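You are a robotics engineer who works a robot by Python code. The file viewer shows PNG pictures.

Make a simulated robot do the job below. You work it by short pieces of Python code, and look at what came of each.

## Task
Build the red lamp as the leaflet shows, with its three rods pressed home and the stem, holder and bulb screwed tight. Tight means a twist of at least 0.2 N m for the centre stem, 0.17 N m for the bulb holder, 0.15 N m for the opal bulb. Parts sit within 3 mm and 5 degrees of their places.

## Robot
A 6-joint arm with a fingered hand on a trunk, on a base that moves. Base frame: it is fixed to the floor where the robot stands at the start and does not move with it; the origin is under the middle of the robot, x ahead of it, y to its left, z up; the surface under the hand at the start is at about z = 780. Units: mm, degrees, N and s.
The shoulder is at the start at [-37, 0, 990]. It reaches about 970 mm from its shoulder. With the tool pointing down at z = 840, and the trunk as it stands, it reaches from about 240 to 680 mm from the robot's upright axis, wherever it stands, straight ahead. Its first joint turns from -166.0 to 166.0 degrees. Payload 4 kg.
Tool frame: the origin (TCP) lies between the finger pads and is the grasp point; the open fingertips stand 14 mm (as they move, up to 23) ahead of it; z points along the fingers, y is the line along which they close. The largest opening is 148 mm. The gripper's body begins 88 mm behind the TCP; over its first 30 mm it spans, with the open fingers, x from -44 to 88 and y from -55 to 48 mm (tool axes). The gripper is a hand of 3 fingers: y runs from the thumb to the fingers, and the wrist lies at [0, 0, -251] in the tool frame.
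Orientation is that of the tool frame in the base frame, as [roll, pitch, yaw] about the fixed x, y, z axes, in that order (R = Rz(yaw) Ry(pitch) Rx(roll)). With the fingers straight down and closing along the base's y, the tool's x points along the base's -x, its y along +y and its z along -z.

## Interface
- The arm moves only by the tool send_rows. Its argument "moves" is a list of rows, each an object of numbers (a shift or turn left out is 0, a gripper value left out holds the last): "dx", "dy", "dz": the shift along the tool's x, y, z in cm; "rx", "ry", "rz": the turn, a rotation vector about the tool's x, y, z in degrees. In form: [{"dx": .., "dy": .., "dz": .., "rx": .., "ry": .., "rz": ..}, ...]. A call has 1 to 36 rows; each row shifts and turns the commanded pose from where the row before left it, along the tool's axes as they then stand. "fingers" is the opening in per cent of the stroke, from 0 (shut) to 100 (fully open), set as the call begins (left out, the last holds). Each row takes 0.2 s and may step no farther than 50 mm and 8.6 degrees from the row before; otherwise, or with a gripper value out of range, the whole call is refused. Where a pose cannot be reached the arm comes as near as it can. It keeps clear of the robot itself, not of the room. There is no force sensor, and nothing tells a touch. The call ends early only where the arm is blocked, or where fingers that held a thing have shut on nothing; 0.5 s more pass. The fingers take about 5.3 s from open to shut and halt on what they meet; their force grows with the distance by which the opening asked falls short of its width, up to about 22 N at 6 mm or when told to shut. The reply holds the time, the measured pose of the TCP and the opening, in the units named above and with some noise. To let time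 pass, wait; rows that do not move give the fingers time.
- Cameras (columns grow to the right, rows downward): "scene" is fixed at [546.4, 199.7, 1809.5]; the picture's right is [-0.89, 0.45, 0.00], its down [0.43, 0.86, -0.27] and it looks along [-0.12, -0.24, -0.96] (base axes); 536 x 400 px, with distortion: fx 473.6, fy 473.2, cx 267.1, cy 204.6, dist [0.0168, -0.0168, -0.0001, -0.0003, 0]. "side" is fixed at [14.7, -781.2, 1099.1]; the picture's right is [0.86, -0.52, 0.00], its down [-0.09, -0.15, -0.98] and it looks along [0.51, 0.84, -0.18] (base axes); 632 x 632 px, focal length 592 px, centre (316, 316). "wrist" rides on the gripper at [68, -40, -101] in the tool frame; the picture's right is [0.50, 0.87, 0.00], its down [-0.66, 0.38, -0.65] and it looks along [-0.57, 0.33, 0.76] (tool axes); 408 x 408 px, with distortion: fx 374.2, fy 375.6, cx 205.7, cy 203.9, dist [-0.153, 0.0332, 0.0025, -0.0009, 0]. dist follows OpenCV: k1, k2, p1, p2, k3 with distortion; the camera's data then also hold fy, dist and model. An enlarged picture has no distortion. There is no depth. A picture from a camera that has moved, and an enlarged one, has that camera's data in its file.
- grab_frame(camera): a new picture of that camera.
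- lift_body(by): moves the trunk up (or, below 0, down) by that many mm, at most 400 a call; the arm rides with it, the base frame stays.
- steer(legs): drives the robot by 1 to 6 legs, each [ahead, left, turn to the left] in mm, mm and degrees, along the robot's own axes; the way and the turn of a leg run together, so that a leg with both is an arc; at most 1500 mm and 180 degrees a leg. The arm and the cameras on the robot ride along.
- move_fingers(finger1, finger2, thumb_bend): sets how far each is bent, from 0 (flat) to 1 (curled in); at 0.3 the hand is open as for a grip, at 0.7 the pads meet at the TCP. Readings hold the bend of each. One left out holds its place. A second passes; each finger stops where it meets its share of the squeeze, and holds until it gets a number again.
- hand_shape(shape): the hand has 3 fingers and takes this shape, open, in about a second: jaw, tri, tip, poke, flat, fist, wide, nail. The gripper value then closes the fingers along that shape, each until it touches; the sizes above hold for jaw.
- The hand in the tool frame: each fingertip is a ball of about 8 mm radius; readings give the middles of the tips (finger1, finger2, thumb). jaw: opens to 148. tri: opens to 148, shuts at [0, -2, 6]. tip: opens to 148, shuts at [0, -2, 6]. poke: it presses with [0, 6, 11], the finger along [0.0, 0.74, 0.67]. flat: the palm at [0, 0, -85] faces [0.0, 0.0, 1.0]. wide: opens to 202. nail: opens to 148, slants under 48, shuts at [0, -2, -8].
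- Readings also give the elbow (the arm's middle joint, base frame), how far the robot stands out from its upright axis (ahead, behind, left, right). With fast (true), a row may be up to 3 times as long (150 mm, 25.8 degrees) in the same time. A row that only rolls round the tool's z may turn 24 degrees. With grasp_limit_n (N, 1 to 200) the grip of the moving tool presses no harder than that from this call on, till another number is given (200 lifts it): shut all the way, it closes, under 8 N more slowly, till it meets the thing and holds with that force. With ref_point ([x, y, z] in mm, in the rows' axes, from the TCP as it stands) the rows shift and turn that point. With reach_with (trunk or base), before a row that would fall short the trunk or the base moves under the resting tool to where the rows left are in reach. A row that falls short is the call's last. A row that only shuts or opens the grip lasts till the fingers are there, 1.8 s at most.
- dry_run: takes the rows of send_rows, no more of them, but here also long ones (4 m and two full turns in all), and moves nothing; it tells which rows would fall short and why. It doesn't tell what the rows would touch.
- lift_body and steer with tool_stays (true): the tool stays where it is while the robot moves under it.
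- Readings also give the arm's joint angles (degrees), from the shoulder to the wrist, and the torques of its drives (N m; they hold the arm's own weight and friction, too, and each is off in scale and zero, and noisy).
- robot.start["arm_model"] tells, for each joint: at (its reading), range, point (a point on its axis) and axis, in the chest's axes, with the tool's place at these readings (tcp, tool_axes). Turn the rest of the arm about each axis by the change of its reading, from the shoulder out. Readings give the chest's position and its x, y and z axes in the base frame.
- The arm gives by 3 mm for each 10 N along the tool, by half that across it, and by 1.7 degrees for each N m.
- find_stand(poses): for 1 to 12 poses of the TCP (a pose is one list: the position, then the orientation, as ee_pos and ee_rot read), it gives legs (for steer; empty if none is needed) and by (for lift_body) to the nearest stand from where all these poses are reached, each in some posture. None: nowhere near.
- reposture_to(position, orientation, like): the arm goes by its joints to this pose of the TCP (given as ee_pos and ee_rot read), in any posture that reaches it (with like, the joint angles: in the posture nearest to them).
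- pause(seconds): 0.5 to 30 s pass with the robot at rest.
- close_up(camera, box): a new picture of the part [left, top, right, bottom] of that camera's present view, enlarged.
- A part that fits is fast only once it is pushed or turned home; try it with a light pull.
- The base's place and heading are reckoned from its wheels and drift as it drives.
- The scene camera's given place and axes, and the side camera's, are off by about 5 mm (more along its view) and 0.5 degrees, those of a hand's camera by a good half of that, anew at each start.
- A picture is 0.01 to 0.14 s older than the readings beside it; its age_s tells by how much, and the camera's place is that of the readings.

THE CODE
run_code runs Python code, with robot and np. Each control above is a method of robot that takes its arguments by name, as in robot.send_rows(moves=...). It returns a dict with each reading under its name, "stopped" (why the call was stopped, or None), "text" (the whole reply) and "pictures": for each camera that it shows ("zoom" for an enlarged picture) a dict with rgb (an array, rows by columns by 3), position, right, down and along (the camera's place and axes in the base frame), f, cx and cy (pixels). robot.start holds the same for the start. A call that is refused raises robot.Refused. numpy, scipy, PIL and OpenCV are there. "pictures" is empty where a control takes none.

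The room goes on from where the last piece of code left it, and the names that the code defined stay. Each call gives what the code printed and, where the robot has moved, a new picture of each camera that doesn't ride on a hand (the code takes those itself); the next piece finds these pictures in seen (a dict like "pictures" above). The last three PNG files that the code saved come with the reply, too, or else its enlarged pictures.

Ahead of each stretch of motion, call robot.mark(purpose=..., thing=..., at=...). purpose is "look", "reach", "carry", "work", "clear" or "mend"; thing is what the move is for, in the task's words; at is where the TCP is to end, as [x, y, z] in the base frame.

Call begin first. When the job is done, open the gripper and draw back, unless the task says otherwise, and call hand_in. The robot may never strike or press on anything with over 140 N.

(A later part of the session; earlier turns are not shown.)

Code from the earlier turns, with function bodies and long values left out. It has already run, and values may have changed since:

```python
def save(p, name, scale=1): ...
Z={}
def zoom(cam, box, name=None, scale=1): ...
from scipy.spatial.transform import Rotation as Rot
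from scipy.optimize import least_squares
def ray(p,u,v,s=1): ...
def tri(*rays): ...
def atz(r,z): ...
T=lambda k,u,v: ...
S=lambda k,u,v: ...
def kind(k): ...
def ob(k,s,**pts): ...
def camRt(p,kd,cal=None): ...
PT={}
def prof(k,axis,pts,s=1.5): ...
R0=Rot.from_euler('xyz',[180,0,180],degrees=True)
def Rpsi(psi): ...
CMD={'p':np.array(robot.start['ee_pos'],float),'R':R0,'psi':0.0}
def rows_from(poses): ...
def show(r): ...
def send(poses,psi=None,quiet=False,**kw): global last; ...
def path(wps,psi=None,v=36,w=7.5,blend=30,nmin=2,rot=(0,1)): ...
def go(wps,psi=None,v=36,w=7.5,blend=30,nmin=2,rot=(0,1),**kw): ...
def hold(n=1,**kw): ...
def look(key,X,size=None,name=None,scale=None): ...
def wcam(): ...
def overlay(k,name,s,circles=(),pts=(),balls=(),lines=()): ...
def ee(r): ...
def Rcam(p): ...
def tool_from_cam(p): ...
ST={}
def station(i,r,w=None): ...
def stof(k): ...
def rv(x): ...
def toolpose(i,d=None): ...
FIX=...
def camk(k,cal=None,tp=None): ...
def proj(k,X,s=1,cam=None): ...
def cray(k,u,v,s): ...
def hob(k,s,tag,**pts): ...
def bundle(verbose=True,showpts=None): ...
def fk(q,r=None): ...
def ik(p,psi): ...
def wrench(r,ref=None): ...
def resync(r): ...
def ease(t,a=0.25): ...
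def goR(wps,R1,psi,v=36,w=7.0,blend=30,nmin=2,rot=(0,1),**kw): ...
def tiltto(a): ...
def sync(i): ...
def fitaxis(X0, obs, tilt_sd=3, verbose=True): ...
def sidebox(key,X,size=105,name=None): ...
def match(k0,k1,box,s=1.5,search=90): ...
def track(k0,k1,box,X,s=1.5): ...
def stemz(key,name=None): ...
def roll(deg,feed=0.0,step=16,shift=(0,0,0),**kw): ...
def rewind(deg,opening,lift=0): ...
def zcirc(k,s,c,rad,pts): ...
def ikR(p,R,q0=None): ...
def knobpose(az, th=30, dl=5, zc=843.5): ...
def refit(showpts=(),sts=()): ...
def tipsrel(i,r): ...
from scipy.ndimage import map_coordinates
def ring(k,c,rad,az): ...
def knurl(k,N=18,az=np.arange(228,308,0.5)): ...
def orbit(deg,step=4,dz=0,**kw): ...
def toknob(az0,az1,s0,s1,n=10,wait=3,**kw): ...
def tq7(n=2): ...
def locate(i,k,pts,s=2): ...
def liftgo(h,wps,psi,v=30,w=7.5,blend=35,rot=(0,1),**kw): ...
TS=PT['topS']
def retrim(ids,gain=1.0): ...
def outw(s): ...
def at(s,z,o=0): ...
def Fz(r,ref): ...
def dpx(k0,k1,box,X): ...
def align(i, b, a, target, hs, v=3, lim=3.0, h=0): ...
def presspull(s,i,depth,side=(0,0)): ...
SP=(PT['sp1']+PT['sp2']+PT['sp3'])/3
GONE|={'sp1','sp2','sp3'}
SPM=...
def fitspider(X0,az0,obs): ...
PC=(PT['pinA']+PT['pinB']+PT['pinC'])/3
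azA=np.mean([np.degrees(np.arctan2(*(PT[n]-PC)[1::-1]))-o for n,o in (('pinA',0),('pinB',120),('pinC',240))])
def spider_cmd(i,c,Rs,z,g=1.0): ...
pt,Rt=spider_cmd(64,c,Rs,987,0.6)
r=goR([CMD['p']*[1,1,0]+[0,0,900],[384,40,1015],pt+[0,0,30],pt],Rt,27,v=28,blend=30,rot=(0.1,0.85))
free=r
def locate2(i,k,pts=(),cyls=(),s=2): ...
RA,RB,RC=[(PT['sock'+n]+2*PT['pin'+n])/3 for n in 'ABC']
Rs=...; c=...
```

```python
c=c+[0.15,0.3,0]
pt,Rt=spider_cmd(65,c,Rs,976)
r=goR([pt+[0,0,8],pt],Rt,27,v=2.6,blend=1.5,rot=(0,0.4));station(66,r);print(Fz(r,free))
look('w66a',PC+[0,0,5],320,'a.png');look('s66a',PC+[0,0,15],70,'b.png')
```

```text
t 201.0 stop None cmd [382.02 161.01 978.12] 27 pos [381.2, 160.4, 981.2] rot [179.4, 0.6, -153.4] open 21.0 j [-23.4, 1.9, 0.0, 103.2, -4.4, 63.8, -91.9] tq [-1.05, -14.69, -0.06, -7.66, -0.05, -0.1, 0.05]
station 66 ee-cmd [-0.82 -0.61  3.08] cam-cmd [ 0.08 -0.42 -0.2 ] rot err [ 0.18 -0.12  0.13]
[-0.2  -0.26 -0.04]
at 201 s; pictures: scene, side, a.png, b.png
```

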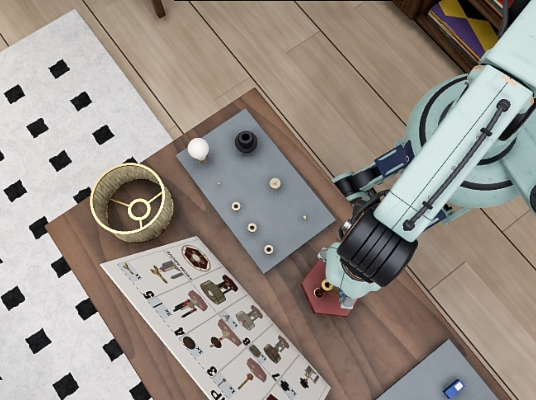

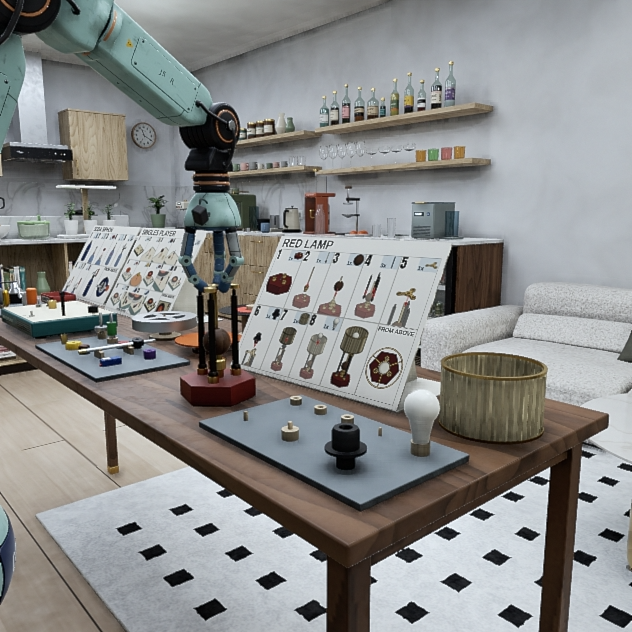

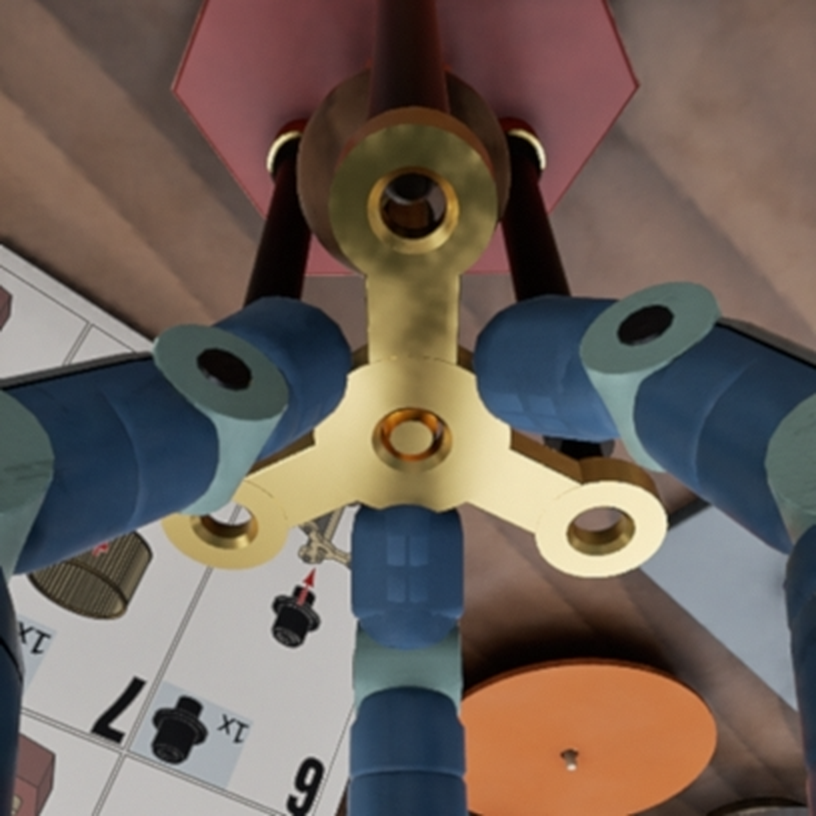

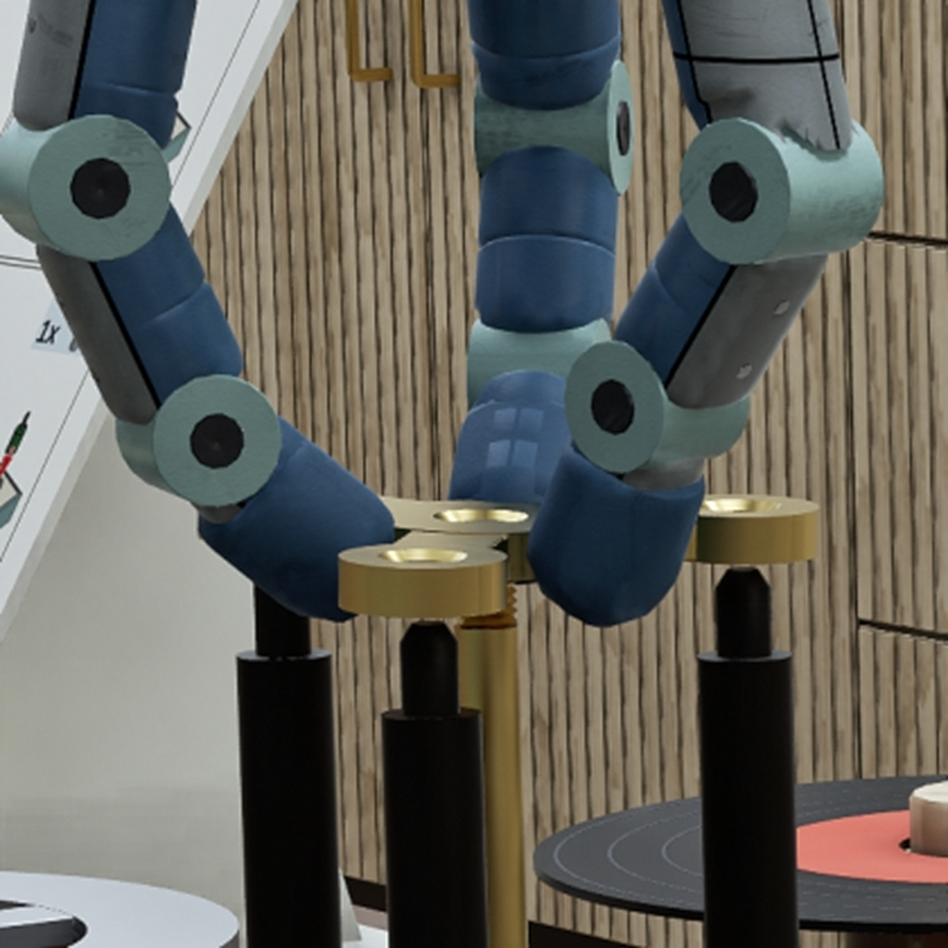

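```python
locate2(66,'w66a',pts=[(PT['topS'],(411,438)),(PT['pinA'],(411,185))],cyls=[(RB,5.9,[(248,285),(303,285)]),(RC,5.9,[(513,285),(568,285)])])
c,Rs=fitspider(PC+[0,0,9],azA,[('w66a',2,'n',(413,210)),('w66a',2,'c',(412,440)),('w66a',2,'r',(601,530)),('w66a',2,'l',(224,526)),('s66a',1.5,'n',(422,555)),('s66a',1.5,'c',(482,515)),('s66a',1.5,'l',(740,505))])
print(c-PC)
pt,Rt=spider_cmd(66,c,Rs,961.3)
r=goR([pt+[0,0,13],pt],Rt,27,v=2.8,blend=1.5,rot=(0,0.3));station(67,r);print(Fz(r,free))
look('w67a',PC+[0,0,-5],320,'a.png');look('s67a',PC+[0,0,15],70,'b.png')
```

```text
locate d [ 0.01 -1.38 -0.63  0.02  0.01  0.03] res(sig) [-0.13 -0.16 -0.8  -0.77  0.1  -0.33 -0.66 -0.53] true-cmd [-0.23 -1.86  0.32]
spider [ 382.08  160.2   976.34    1.54    0.79 -123.16] res [-0.07  0.03 -0.03  0.08 -0.02  0.04 -0.09 -0.09  0.05 -0.01 -0.19  0.13 -0.07 -0.07]
[-0.18 -0.12  8.95]
t 202.9 stop None cmd [382.17 161.19 963.11] 27 pos [382.6, 161.1, 965.4] rot [-179.1, 0.3, -153.3] open 21.5 j [-24.2, 2.8, 0.0, 104.7, -6.3, 61.8, -90.0] tq [-0.62, -13.05, -0.64, -6.69, 0.09, 0.05, 0.03]
station 67 ee-cmd [ 0.43 -0.09  2.29] cam-cmd [-0.3  -1.76  2.03] rot err [ 0.3   0.07 -0.06]
[-0.8  -0.17 -2.98]
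at 203 s; pictures: scene, side, a.png, b.png
```

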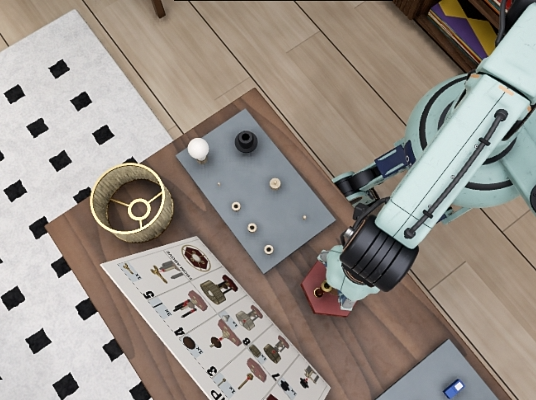

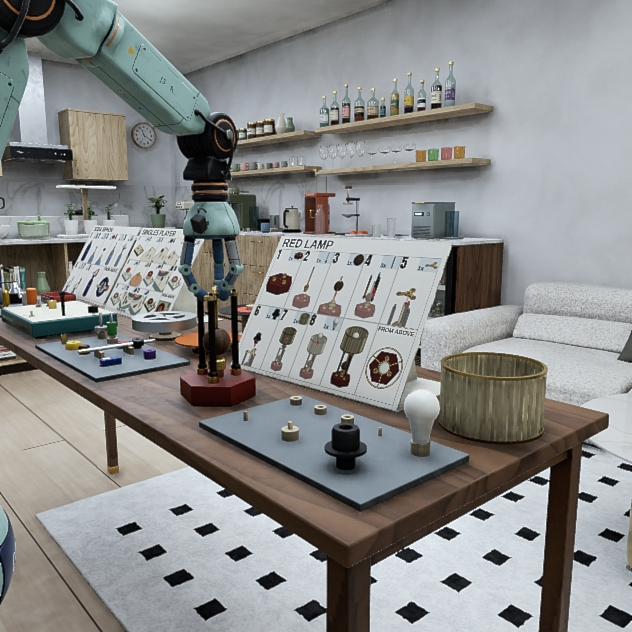

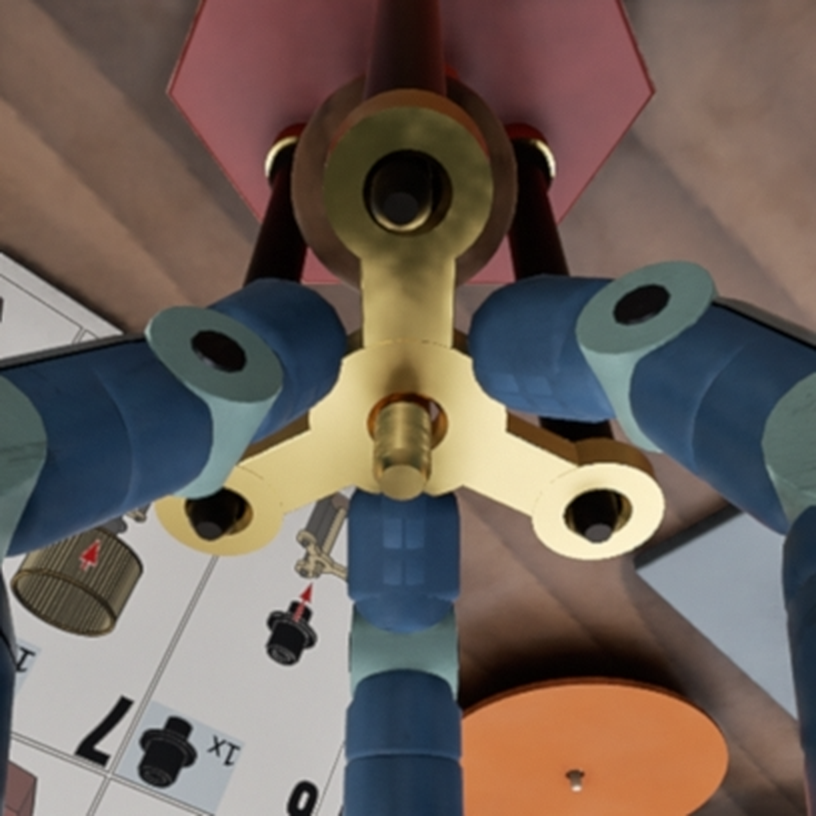

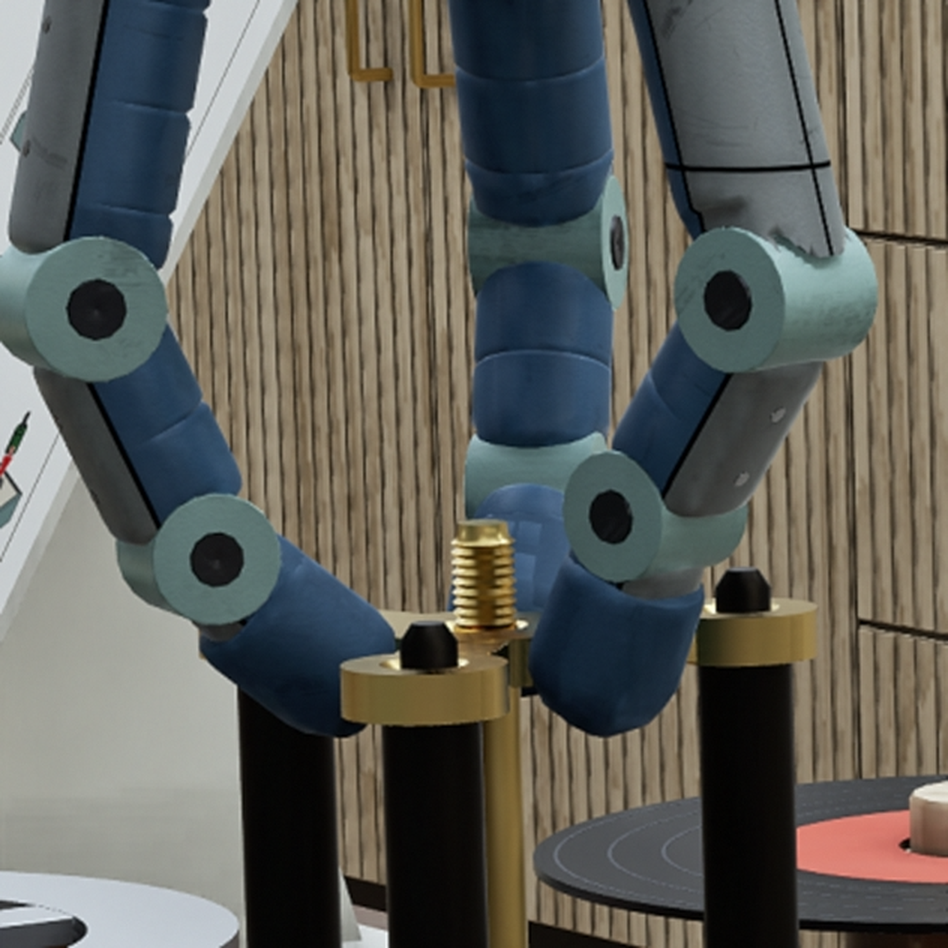

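```python
robot.mark(purpose='clear',thing='three-armed plate',at=[382,160,1010])
r=hold(1,fingers=27,quiet=True)
HO=PT['holder'];print(HO)
CMD['p']=CMD['p']+[0,-1.2,0];CMD['R']=Rot.from_rotvec([0.22,-0.03,-0.04],degrees=True)*CMD['R']
robot.mark(purpose='reach',thing='bulb holder',at=list(np.round(HO+[0,0,-8])))
r=goR([CMD['p']*[1,1,0]+[0,0,1028],[390,0,1005],[HO[0],HO[1],935],[HO[0],HO[1],HO[2]-8]],Rpsi(42),42,blend=34,rot=(0.2,0.9),fingers=37);station(68,r);free=r
look('w68a',HO,320,'a.png');look('s68a',HO,90,'b.png');look('s68b',PC,60,'c.png')
```

```text
[ 400.95 -210.85  840.94]
t 208.3 stop None cmd [ 400.95 -210.85  832.94] 42 pos [401.8, -209.1, 836.2] rot [180.0, 0.0, -138.0] open 55.2 j [27.1, 18.2, 0.0, 105.8, 7.2, 45.9, -163.6] tq [1.57, -18.27, -0.19, -6.4, 0.08, -0.1, -0.02]
station 68 ee-cmd [0.85 1.75 3.26] cam-cmd [-0.28  0.26  1.3 ] rot err [-0.04  0.03 -0.08]
at 208 s; pictures: scene, side, a.png, b.png, c.png
```

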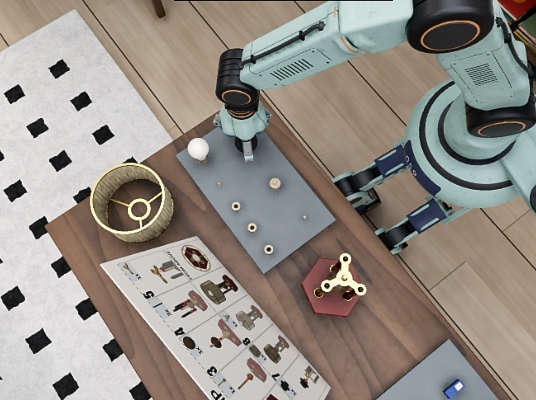

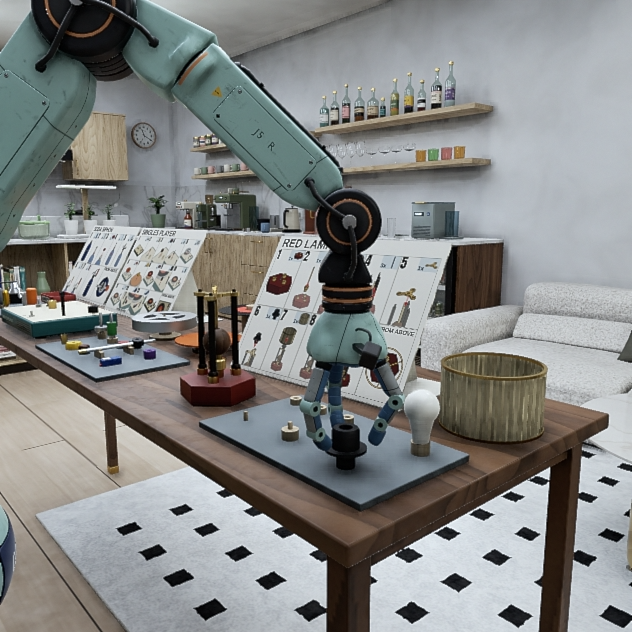

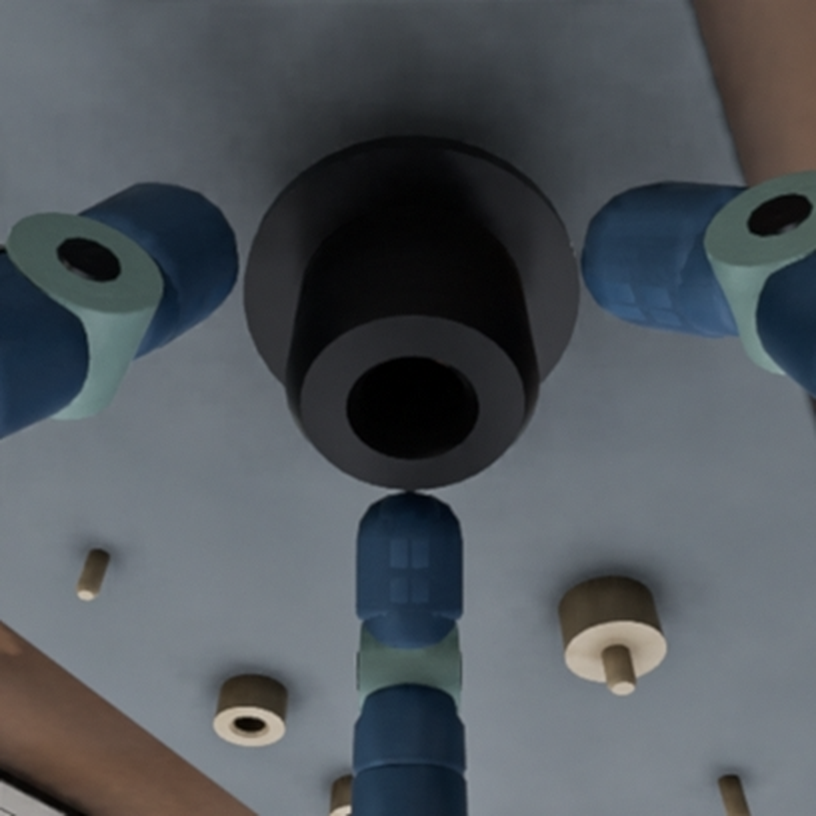

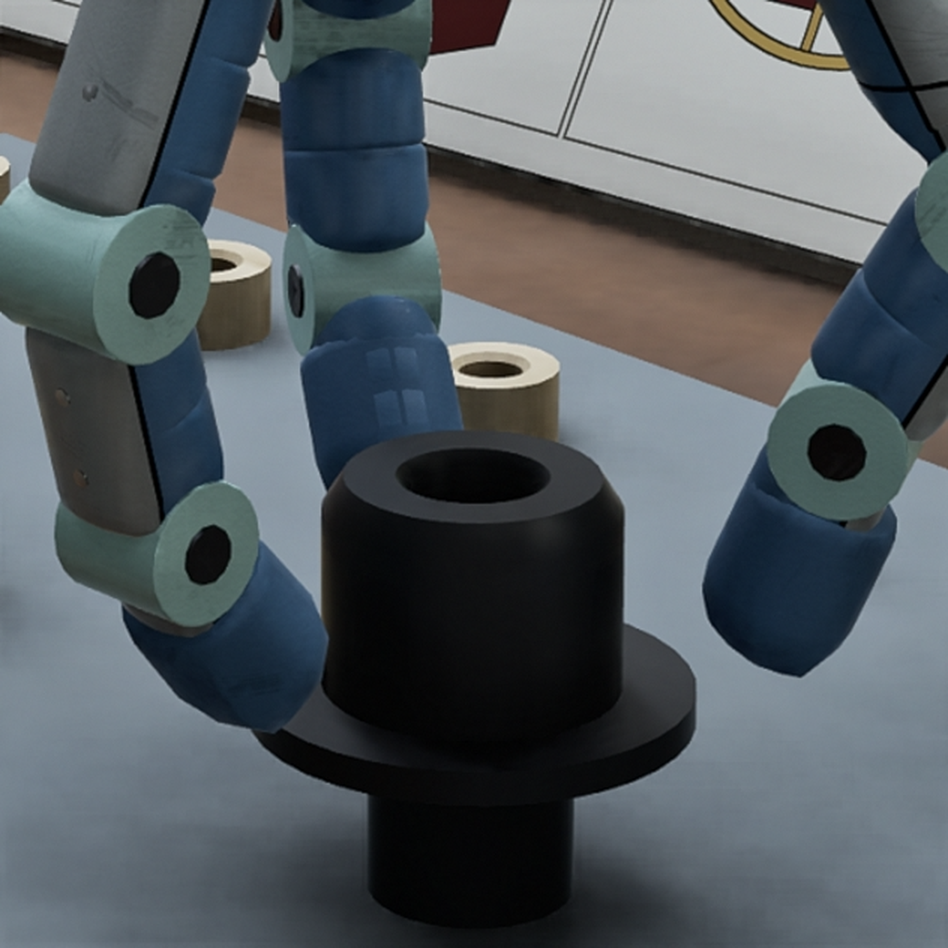

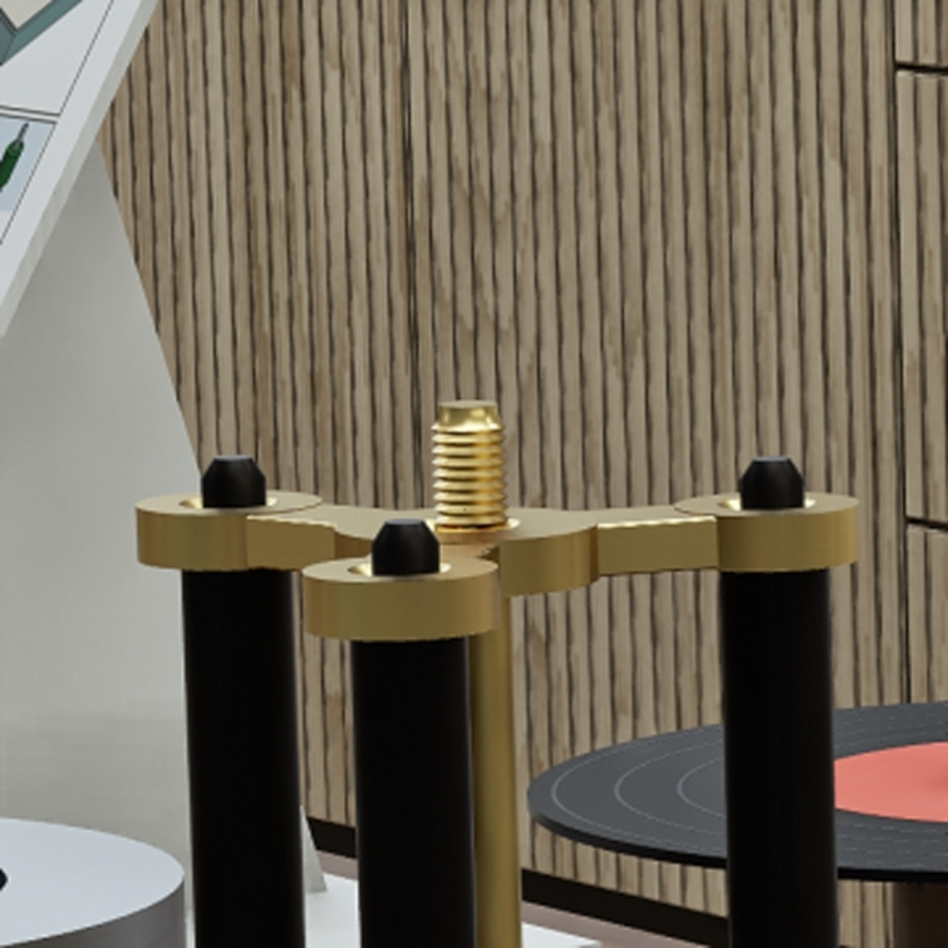

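```python
locate(68,'w68a',[(413,409),(622,687)])
r=hold(1,fingers=0,grasp_limit_n=9);station(69,r);print(r['fingertips'])
assert 26<r['opening']<36
GONE|={'holder'}
robot.mark(purpose='carry',thing='bulb holder',at=[382,160,1010])
CMD['p']=CMD['p']+[0,0.3,1.0]
r=liftgo([2,6,12,20],[CMD['p']*[1,1,0]+[0,0,925],[385,50,1050],[TS[0],TS[1],1055],[TS[0],TS[1],1026]],100,blend=30,v=30,rot=(0,0.9))
assert not r['stopped']
station(70,r);free=r
look('w70a',TS+[0,0,20],320,'a.png');look('s70a',TS+[0,0,22],70,'b.png')
```

```text
locate ['holder', 'peg'] d [ 0.28 -0.51  0.26  0.04  0.02  0.08] res [-0.12 -0.03  0.09  0.02] true-cmd [0.39 0.27 2.25]
t 210.2 stop None cmd [ 400.95 -210.85  832.94] 42 pos [401.8, -209.2, 836.6] rot [-179.9, 0.0, -138.0] open 30.6 j [27.1, 18.1, 0.0, 105.8, 7.1, 45.9, -163.6] tq [1.25, -17.67, -0.66, -6.54, 0.06, -0.01, 0.04]
station 69 ee-cmd [0.85 1.65 3.66] cam-cmd [-0.39  0.18  1.67] rot err [-0.08 -0.02 -0.09]
[[19.3, 10.4, 5.9], [-21.0, 11.7, 6.0], [0.3, -22.8, 6.3]]
t 212.2 stop None cmd [ 382.28  160.3  1026.  ] 100 pos [401.7, -205.2, 912.6] rot [-179.9, -0.6, -127.4] open 30.0 j [27.2, 11.7, 0.0, 101.5, 5.6, 56.7, -172.4] tq [1.19, -16.14, -0.53, -7.69, 0.02, 0.03, 0.07]
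station 70 ee-cmd [  19.42 -365.5  -113.4 ] cam-cmd [  20.14 -366.45 -115.06] rot err [ -0.61   0.05 -47.47]
at 212 s; pictures: scene, side, a.png, b.png
```

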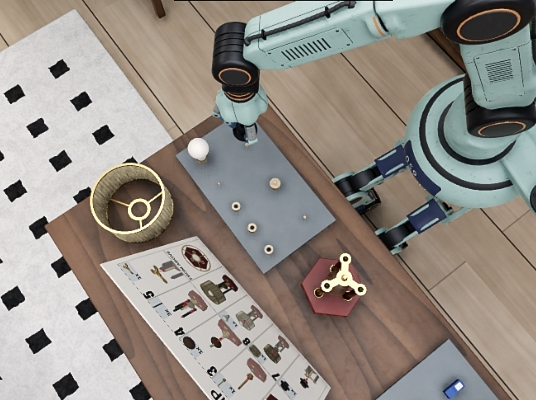

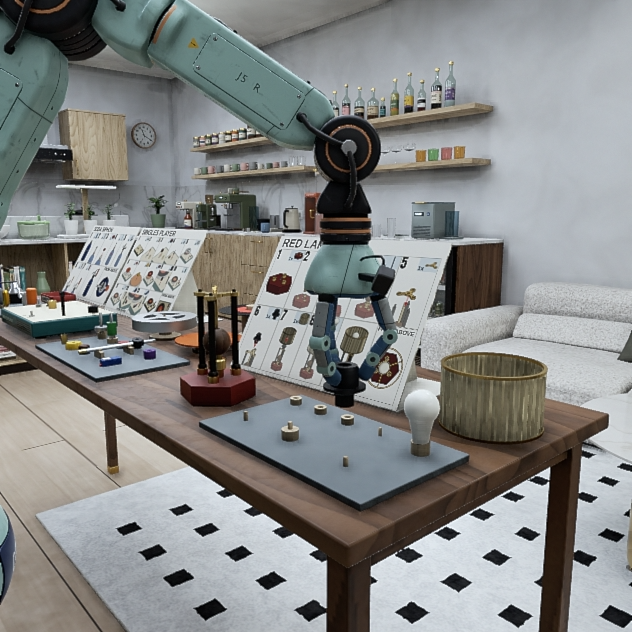

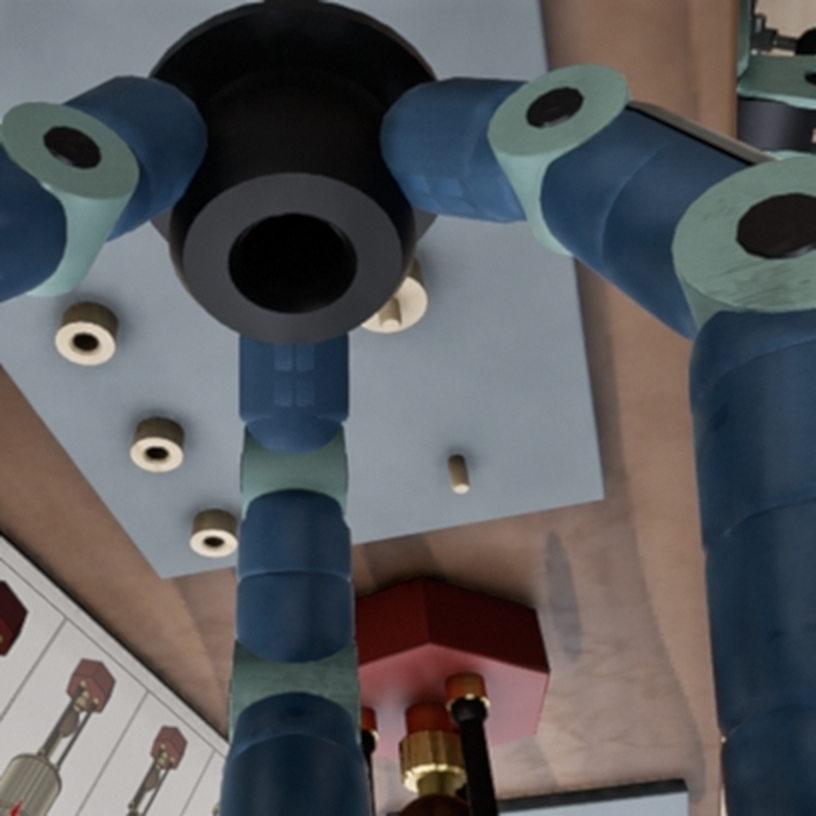

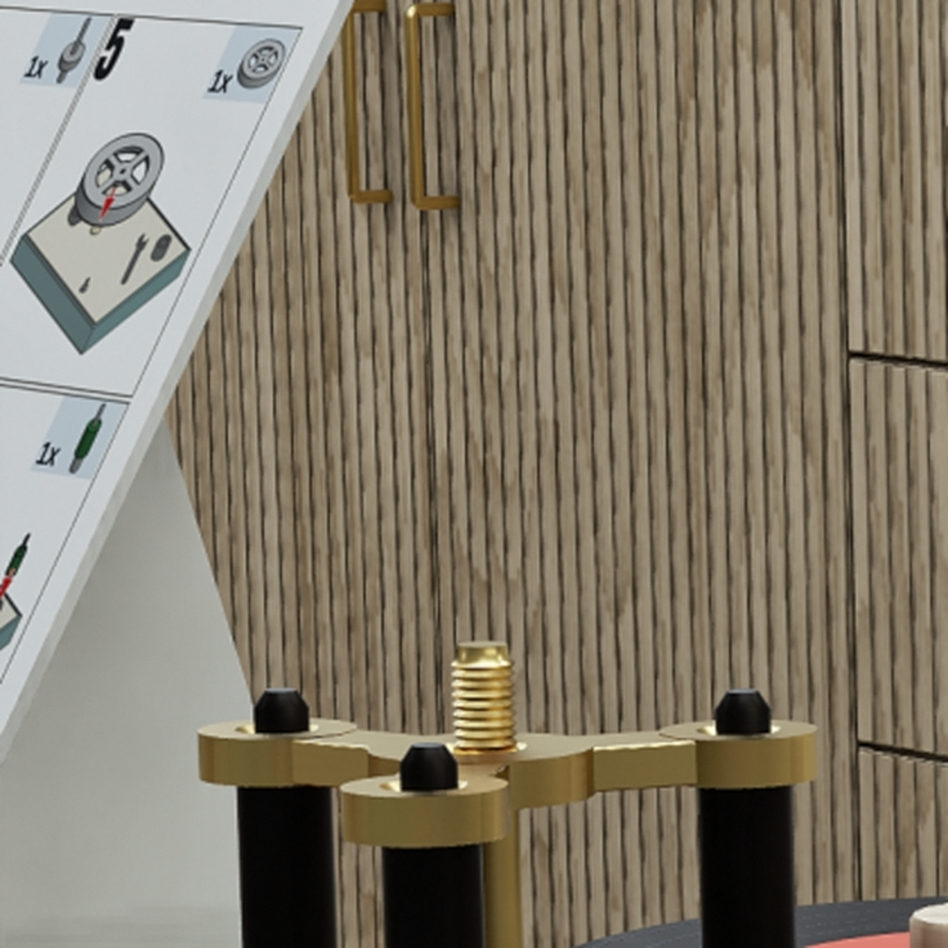

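```python
print(r['text'][-500:])
print(robot.dry_run(moves=[{'dz':0.0}])['text'], r['fingertips'])
```

```text
-0.53, -7.69, 0.02, 0.03, 0.07]
elbow: [133.7, -50.2, 1319.0]
out of reach, approached as far as the arm can: row 8 (row 8: joint 6 at its end (1 is at the shoulder); short by 8.0 mm and 2.0 degrees)
joints allow a turn about the tool's z of: [340.0, 0.0]
trunk travel left (down, up): [-139.0, 178.0]
robot x, y, heading: [-0.9, -0.7, -0.1]
stands out: [460.0, 316.0, 356.0, 313.0]
chest position: [-66.0, 0.6, 996.8]
chest axes: [[0.9798, -0.0001, -0.2], [0.0, 1.0, -0.0002], [0.2, 0.0002, 0.9798]]
every row is in reach
fingertips at the last pose, as now bent (base frame): [[381.0, -214.0, 906.0], [405.0, -182.0, 906.0], [420.0, -220.0, 906.0]] [[19.3, 10.4, 5.9], [-21.0, 11.7, 6.0], [0.3, -22.8, 6.3]]
at 212 s; pictures: scene, side
```

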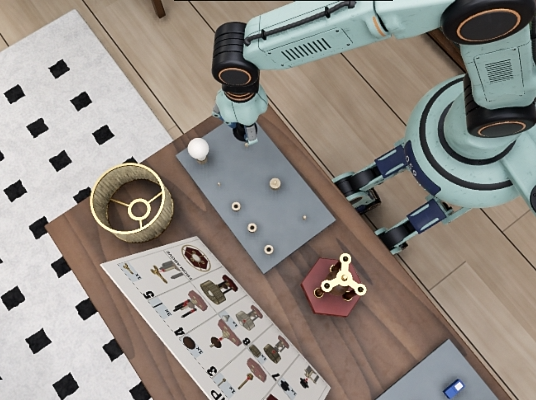

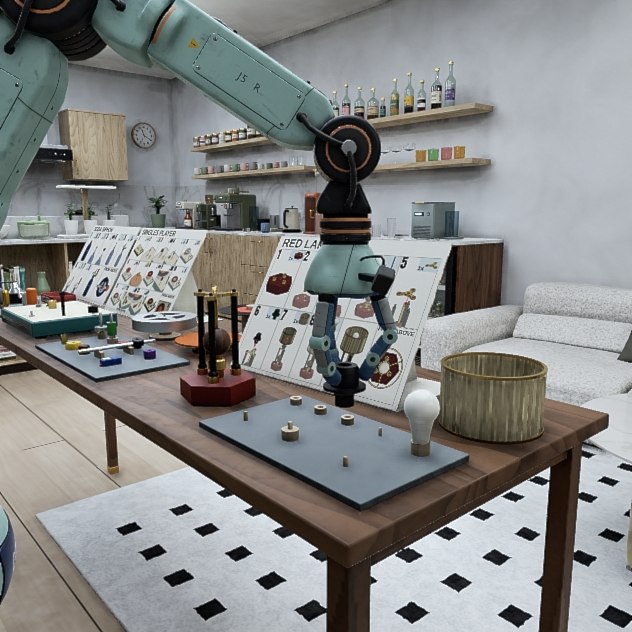

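```python
_send=send
def send(poses,psi=None,quiet=False,**kw):
    if len(poses)>1:
        t=robot.dry_run(moves=rows_from(poses))['text'];assert t.startswith('every row is in reach'),t
    r=_send(poses,psi,quiet,**kw)
    assert 'out of reach' not in r['text'] and not r['stopped'],r['text'][-700:]
    return r
CMD['p']=ST[70]['p'].copy();CMD['R']=Rot.from_matrix(ST[70]['R']);CMD['psi']=52.5
r=goR([[388,40,1050],[TS[0],TS[1],1055],[TS[0],TS[1],1027]],Rpsi(100),100,blend=30,v=30,rot=(0.2,0.95))
station(70,r);free=r
look('w70a',TS+[0,0,20],320,'a.png');look('s70a',TS+[0,0,22],70,'b.png')
```

```text
t 216.2 stop None cmd [ 382.28  160.3  1027.  ] 100 pos [383.3, 159.5, 1027.3] rot [-179.8, 0.0, -80.0] open 30.9 j [-24.4, 0.3, 0.0, 97.1, -5.0, 72.0, -164.5] tq [-0.33, -14.23, -0.49, -7.77, 0.12, -0.06, 0.04]
station 70 ee-cmd [ 1.02 -0.8   0.3 ] cam-cmd [ 0.41  0.14 -0.01] rot err [ 0.03 -0.04 -0.03]
at 216 s; pictures: scene, side, a.png, b.png
```

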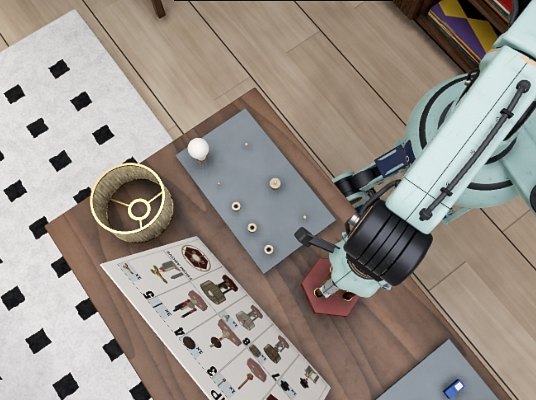

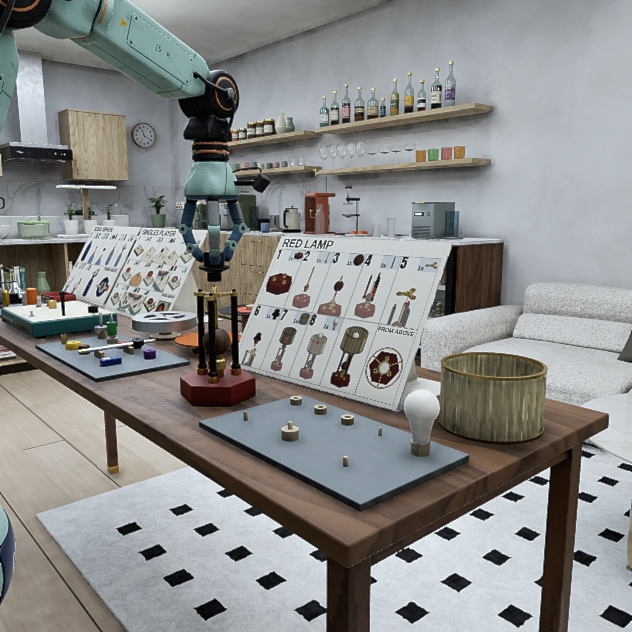

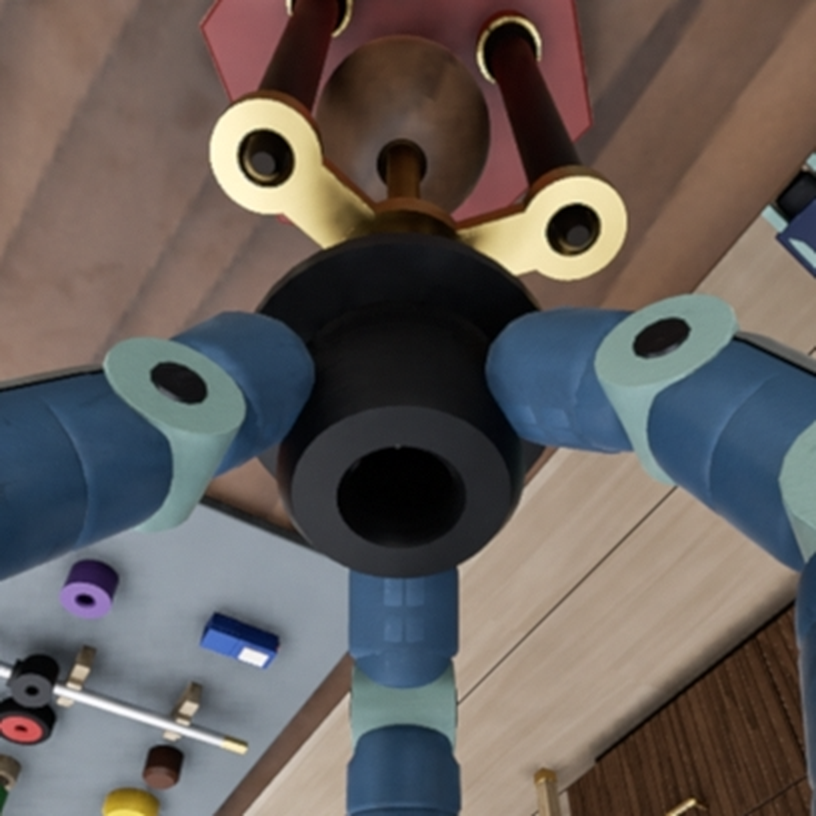

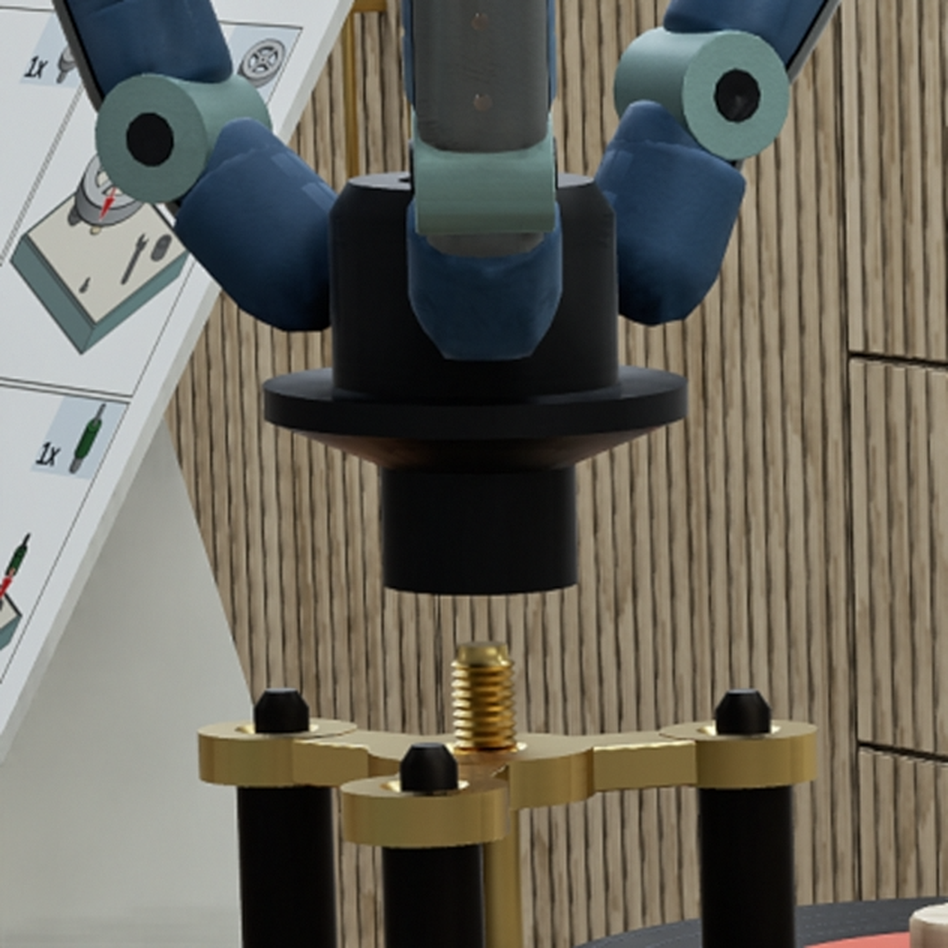

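```python
locate(70,'w70a',[(263,163),(578,235)])
# holder profile from the picture taken on the mat
print(prof('s68a',HO,[(368,890),(572,890),(696,687),(694,718),(322,512),(624,515),(341,477),(603,477),(397,475),(549,475)]))
b,a=fitaxis(TS+[0,0,7],[('w70a',2,'c',51,9.0,[(337,495),(466,497),(401,446),(401,547)]),('w70a',2,'c',51,15.3,[(291,493),(512,495),(401,406),(401,579)]),('w70a',2,'c',22,26.2,[(400,235)]),
  ('s70a',1.5,'s',12,[(383,560),(578,560)]),('s70a',1.5,'s',17.6,[(331,350),(618,350)]),('s70a',1.5,'s',26.2,[(264,403),(689,397)]),('s70a',1.5,'c',0,12,[(481,596)]),('s70a',1.5,'c',51,15.3,[(385,173),(565,173)])])
p,R=toolpose(70);print('in tool',R.T@(b-p),R.T@(b+40*a-p))
hb0=b.copy()
r=align(70,b,a,TS,[3,-7.5],v=2.6);station(71,r);print(Fz(r,free),r['fingertips'])
look('w71a',TS+[0,0,20],320,'a.png');look('s71a',TS+[0,0,22],70,'b.png')
```

```text
locate ['pinB', 'pinA'] d [-0.24 -0.34  0.27 -0.02  0.01 -0.02] res [-0.03 -0.04  0.05  0.05] true-cmd [ 0.38 -0.53  0.37]
[(-11.9, 789.8), (11.9, 790.3), (25.9, 815.6), (25.7, 811.8), (-17.4, 836.1), (17.3, 836.4), (-15.3, 840.4), (14.9, 840.9), (-8.8, 840.7), (8.7, 841.1)]
fit [382.41 160.22 982.42   0.26   0.29] sd [0.2  0.42 0.09 0.27 0.45] res [-0.24 -0.12  0.13 -0.32 -0.29 -0.18  0.01 -0.23 -0.86 -0.07 -0.04 -0.13 -0.06 -0.42 -0.08 -0.44 -0.03 -0.18]
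in tool [-0.48  0.2  44.95] [-0.65 -0.04  4.95]
err [ 0.13 -0.08  7.36] tilt 0.39
t 218.3 stop None cmd [ 381.95  160.16 1012.14] 100 pos [381.4, 160.7, 1012.6] rot [-179.5, 0.4, -80.0] open 31.5 j [-24.0, 0.3, 0.0, 99.7, -4.7, 68.9, -164.7] tq [-0.41, -13.54, -0.1, -7.71, 0.22, -0.03, -0.05]
station 71 ee-cmd [-0.55  0.54  0.46] cam-cmd [-0.42 -0.66  0.41] rot err [ 0.23 -0.19 -0.12]
[-0.17  0.36 -0.66] [[18.9, 10.6, 6.4], [-20.5, 11.0, 4.8], [0.3, -22.8, 6.3]]
at 218 s; pictures: scene, side, a.png, b.png
```

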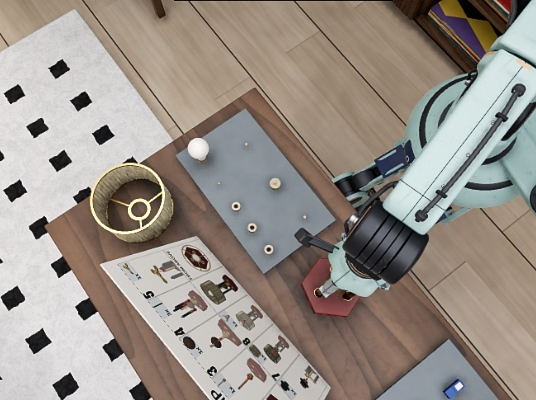

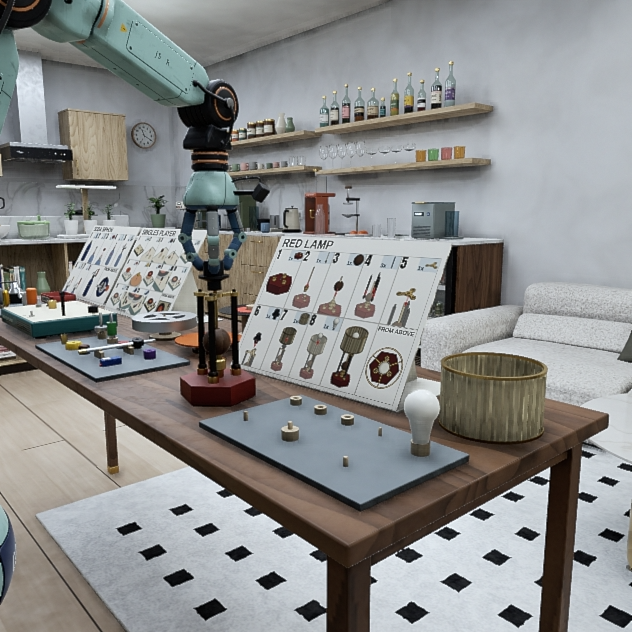

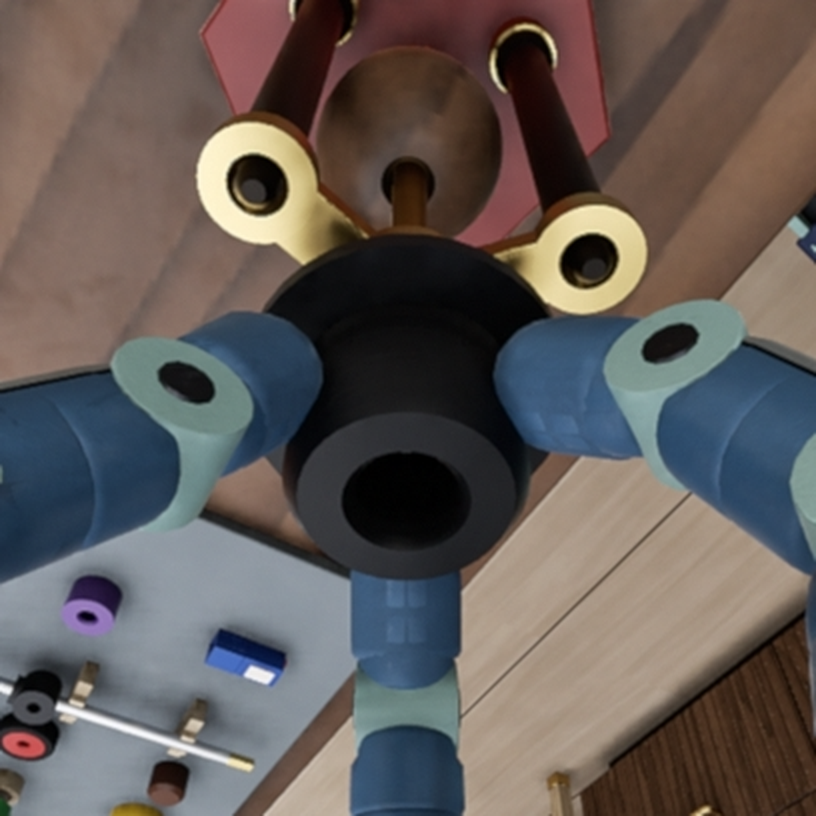

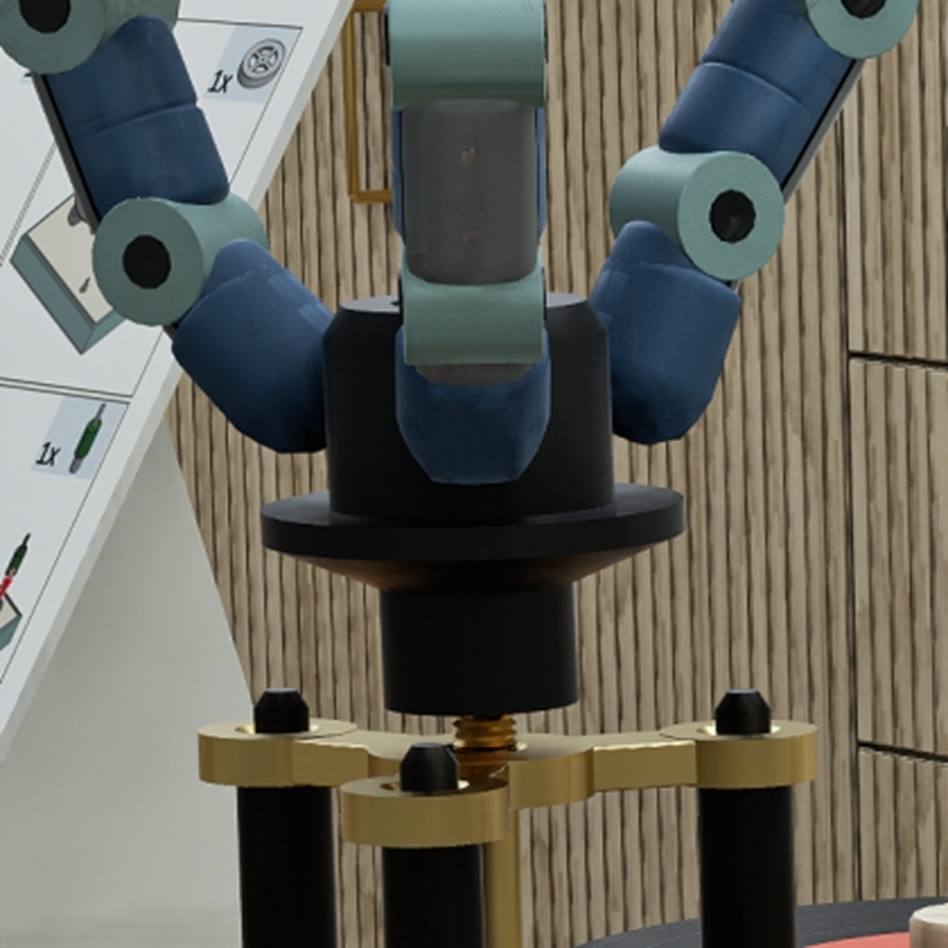

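```python
def holderz(key,name=None):
    look(key,TS+[0,0,22],70,name);o=FIX['side'][1];n=(TS-o)*[1,1,0];n/=np.linalg.norm(n);e=np.array([n[1],-n[0],0]);zs=np.arange(978,1000,0.05);out=[]
    g=Z[key]['rgb'][...,0].astype(float)
    for sg in (-1,1):
        V=0
        for rr in np.arange(22.6,24.7,0.2):
            P=proj(key,TS*[1,1,0]+sg*rr*e+np.outer(zs,[0,0,1]));V=V+map_coordinates(g,[P[:,1],P[:,0]],order=1)
        th=0.5*(np.median(V[:60])+V.min());j=np.argmax(V<th);out.append(zs[j])
    print('flange underside',np.round(out,2),'mean',round(float(np.mean(out)),2));return np.mean(out)
holderz('s71b')
robot.mark(purpose='work',thing='bulb holder',at=[382,160,1007])
r=goR([CMD['p']+[0.6,0,-1.3]],Rpsi(100),100,v=1);print(Fz(r,free));holderz('s71c')
r=roll(120,feed=0.4,step=12);station(72,r);print(Fz(r,free),r['fingertips']);holderz('s72a','b.png')
```

```text
flange underside [987.35 988.3 ] mean 987.82
t 218.9 stop None cmd [ 382.55  160.16 1010.84] 100 pos [382.4, 160.3, 1012.2] rot [-179.8, 0.0, -80.1] open 31.6 j [-24.3, 0.7, 0.0, 99.3, -5.1, 69.3, -164.3] tq [-1.12, -13.63, -0.17, -8.2, 0.24, -0.14, 0.05]
[0.15 0.85 0.14]
flange underside [986.7  986.75] mean 986.72
t 221.5 stop None cmd [ 382.55  160.16 1010.44] -20 pos [382.1, 160.5, 1011.8] rot [179.8, -0.3, 159.7] open 30.9 j [-24.0, 0.9, 0.0, 99.1, -4.6, 69.5, -44.7] tq [0.85, -13.31, -0.22, -8.35, -0.44, -0.32, 0.03]
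station 72 ee-cmd [-0.45  0.34  1.36] cam-cmd [-0.38 -0.9  -0.23] rot err [ 0.42  0.29 -0.18]
[ 2.16 -1.68 -0.7 ] [[20.5, 11.4, 6.1], [-20.4, 12.3, 5.0], [0.2, -23.5, 4.8]]
flange underside [986.4 986.3] mean 986.35
at 221 s; pictures: scene, side, b.png
```

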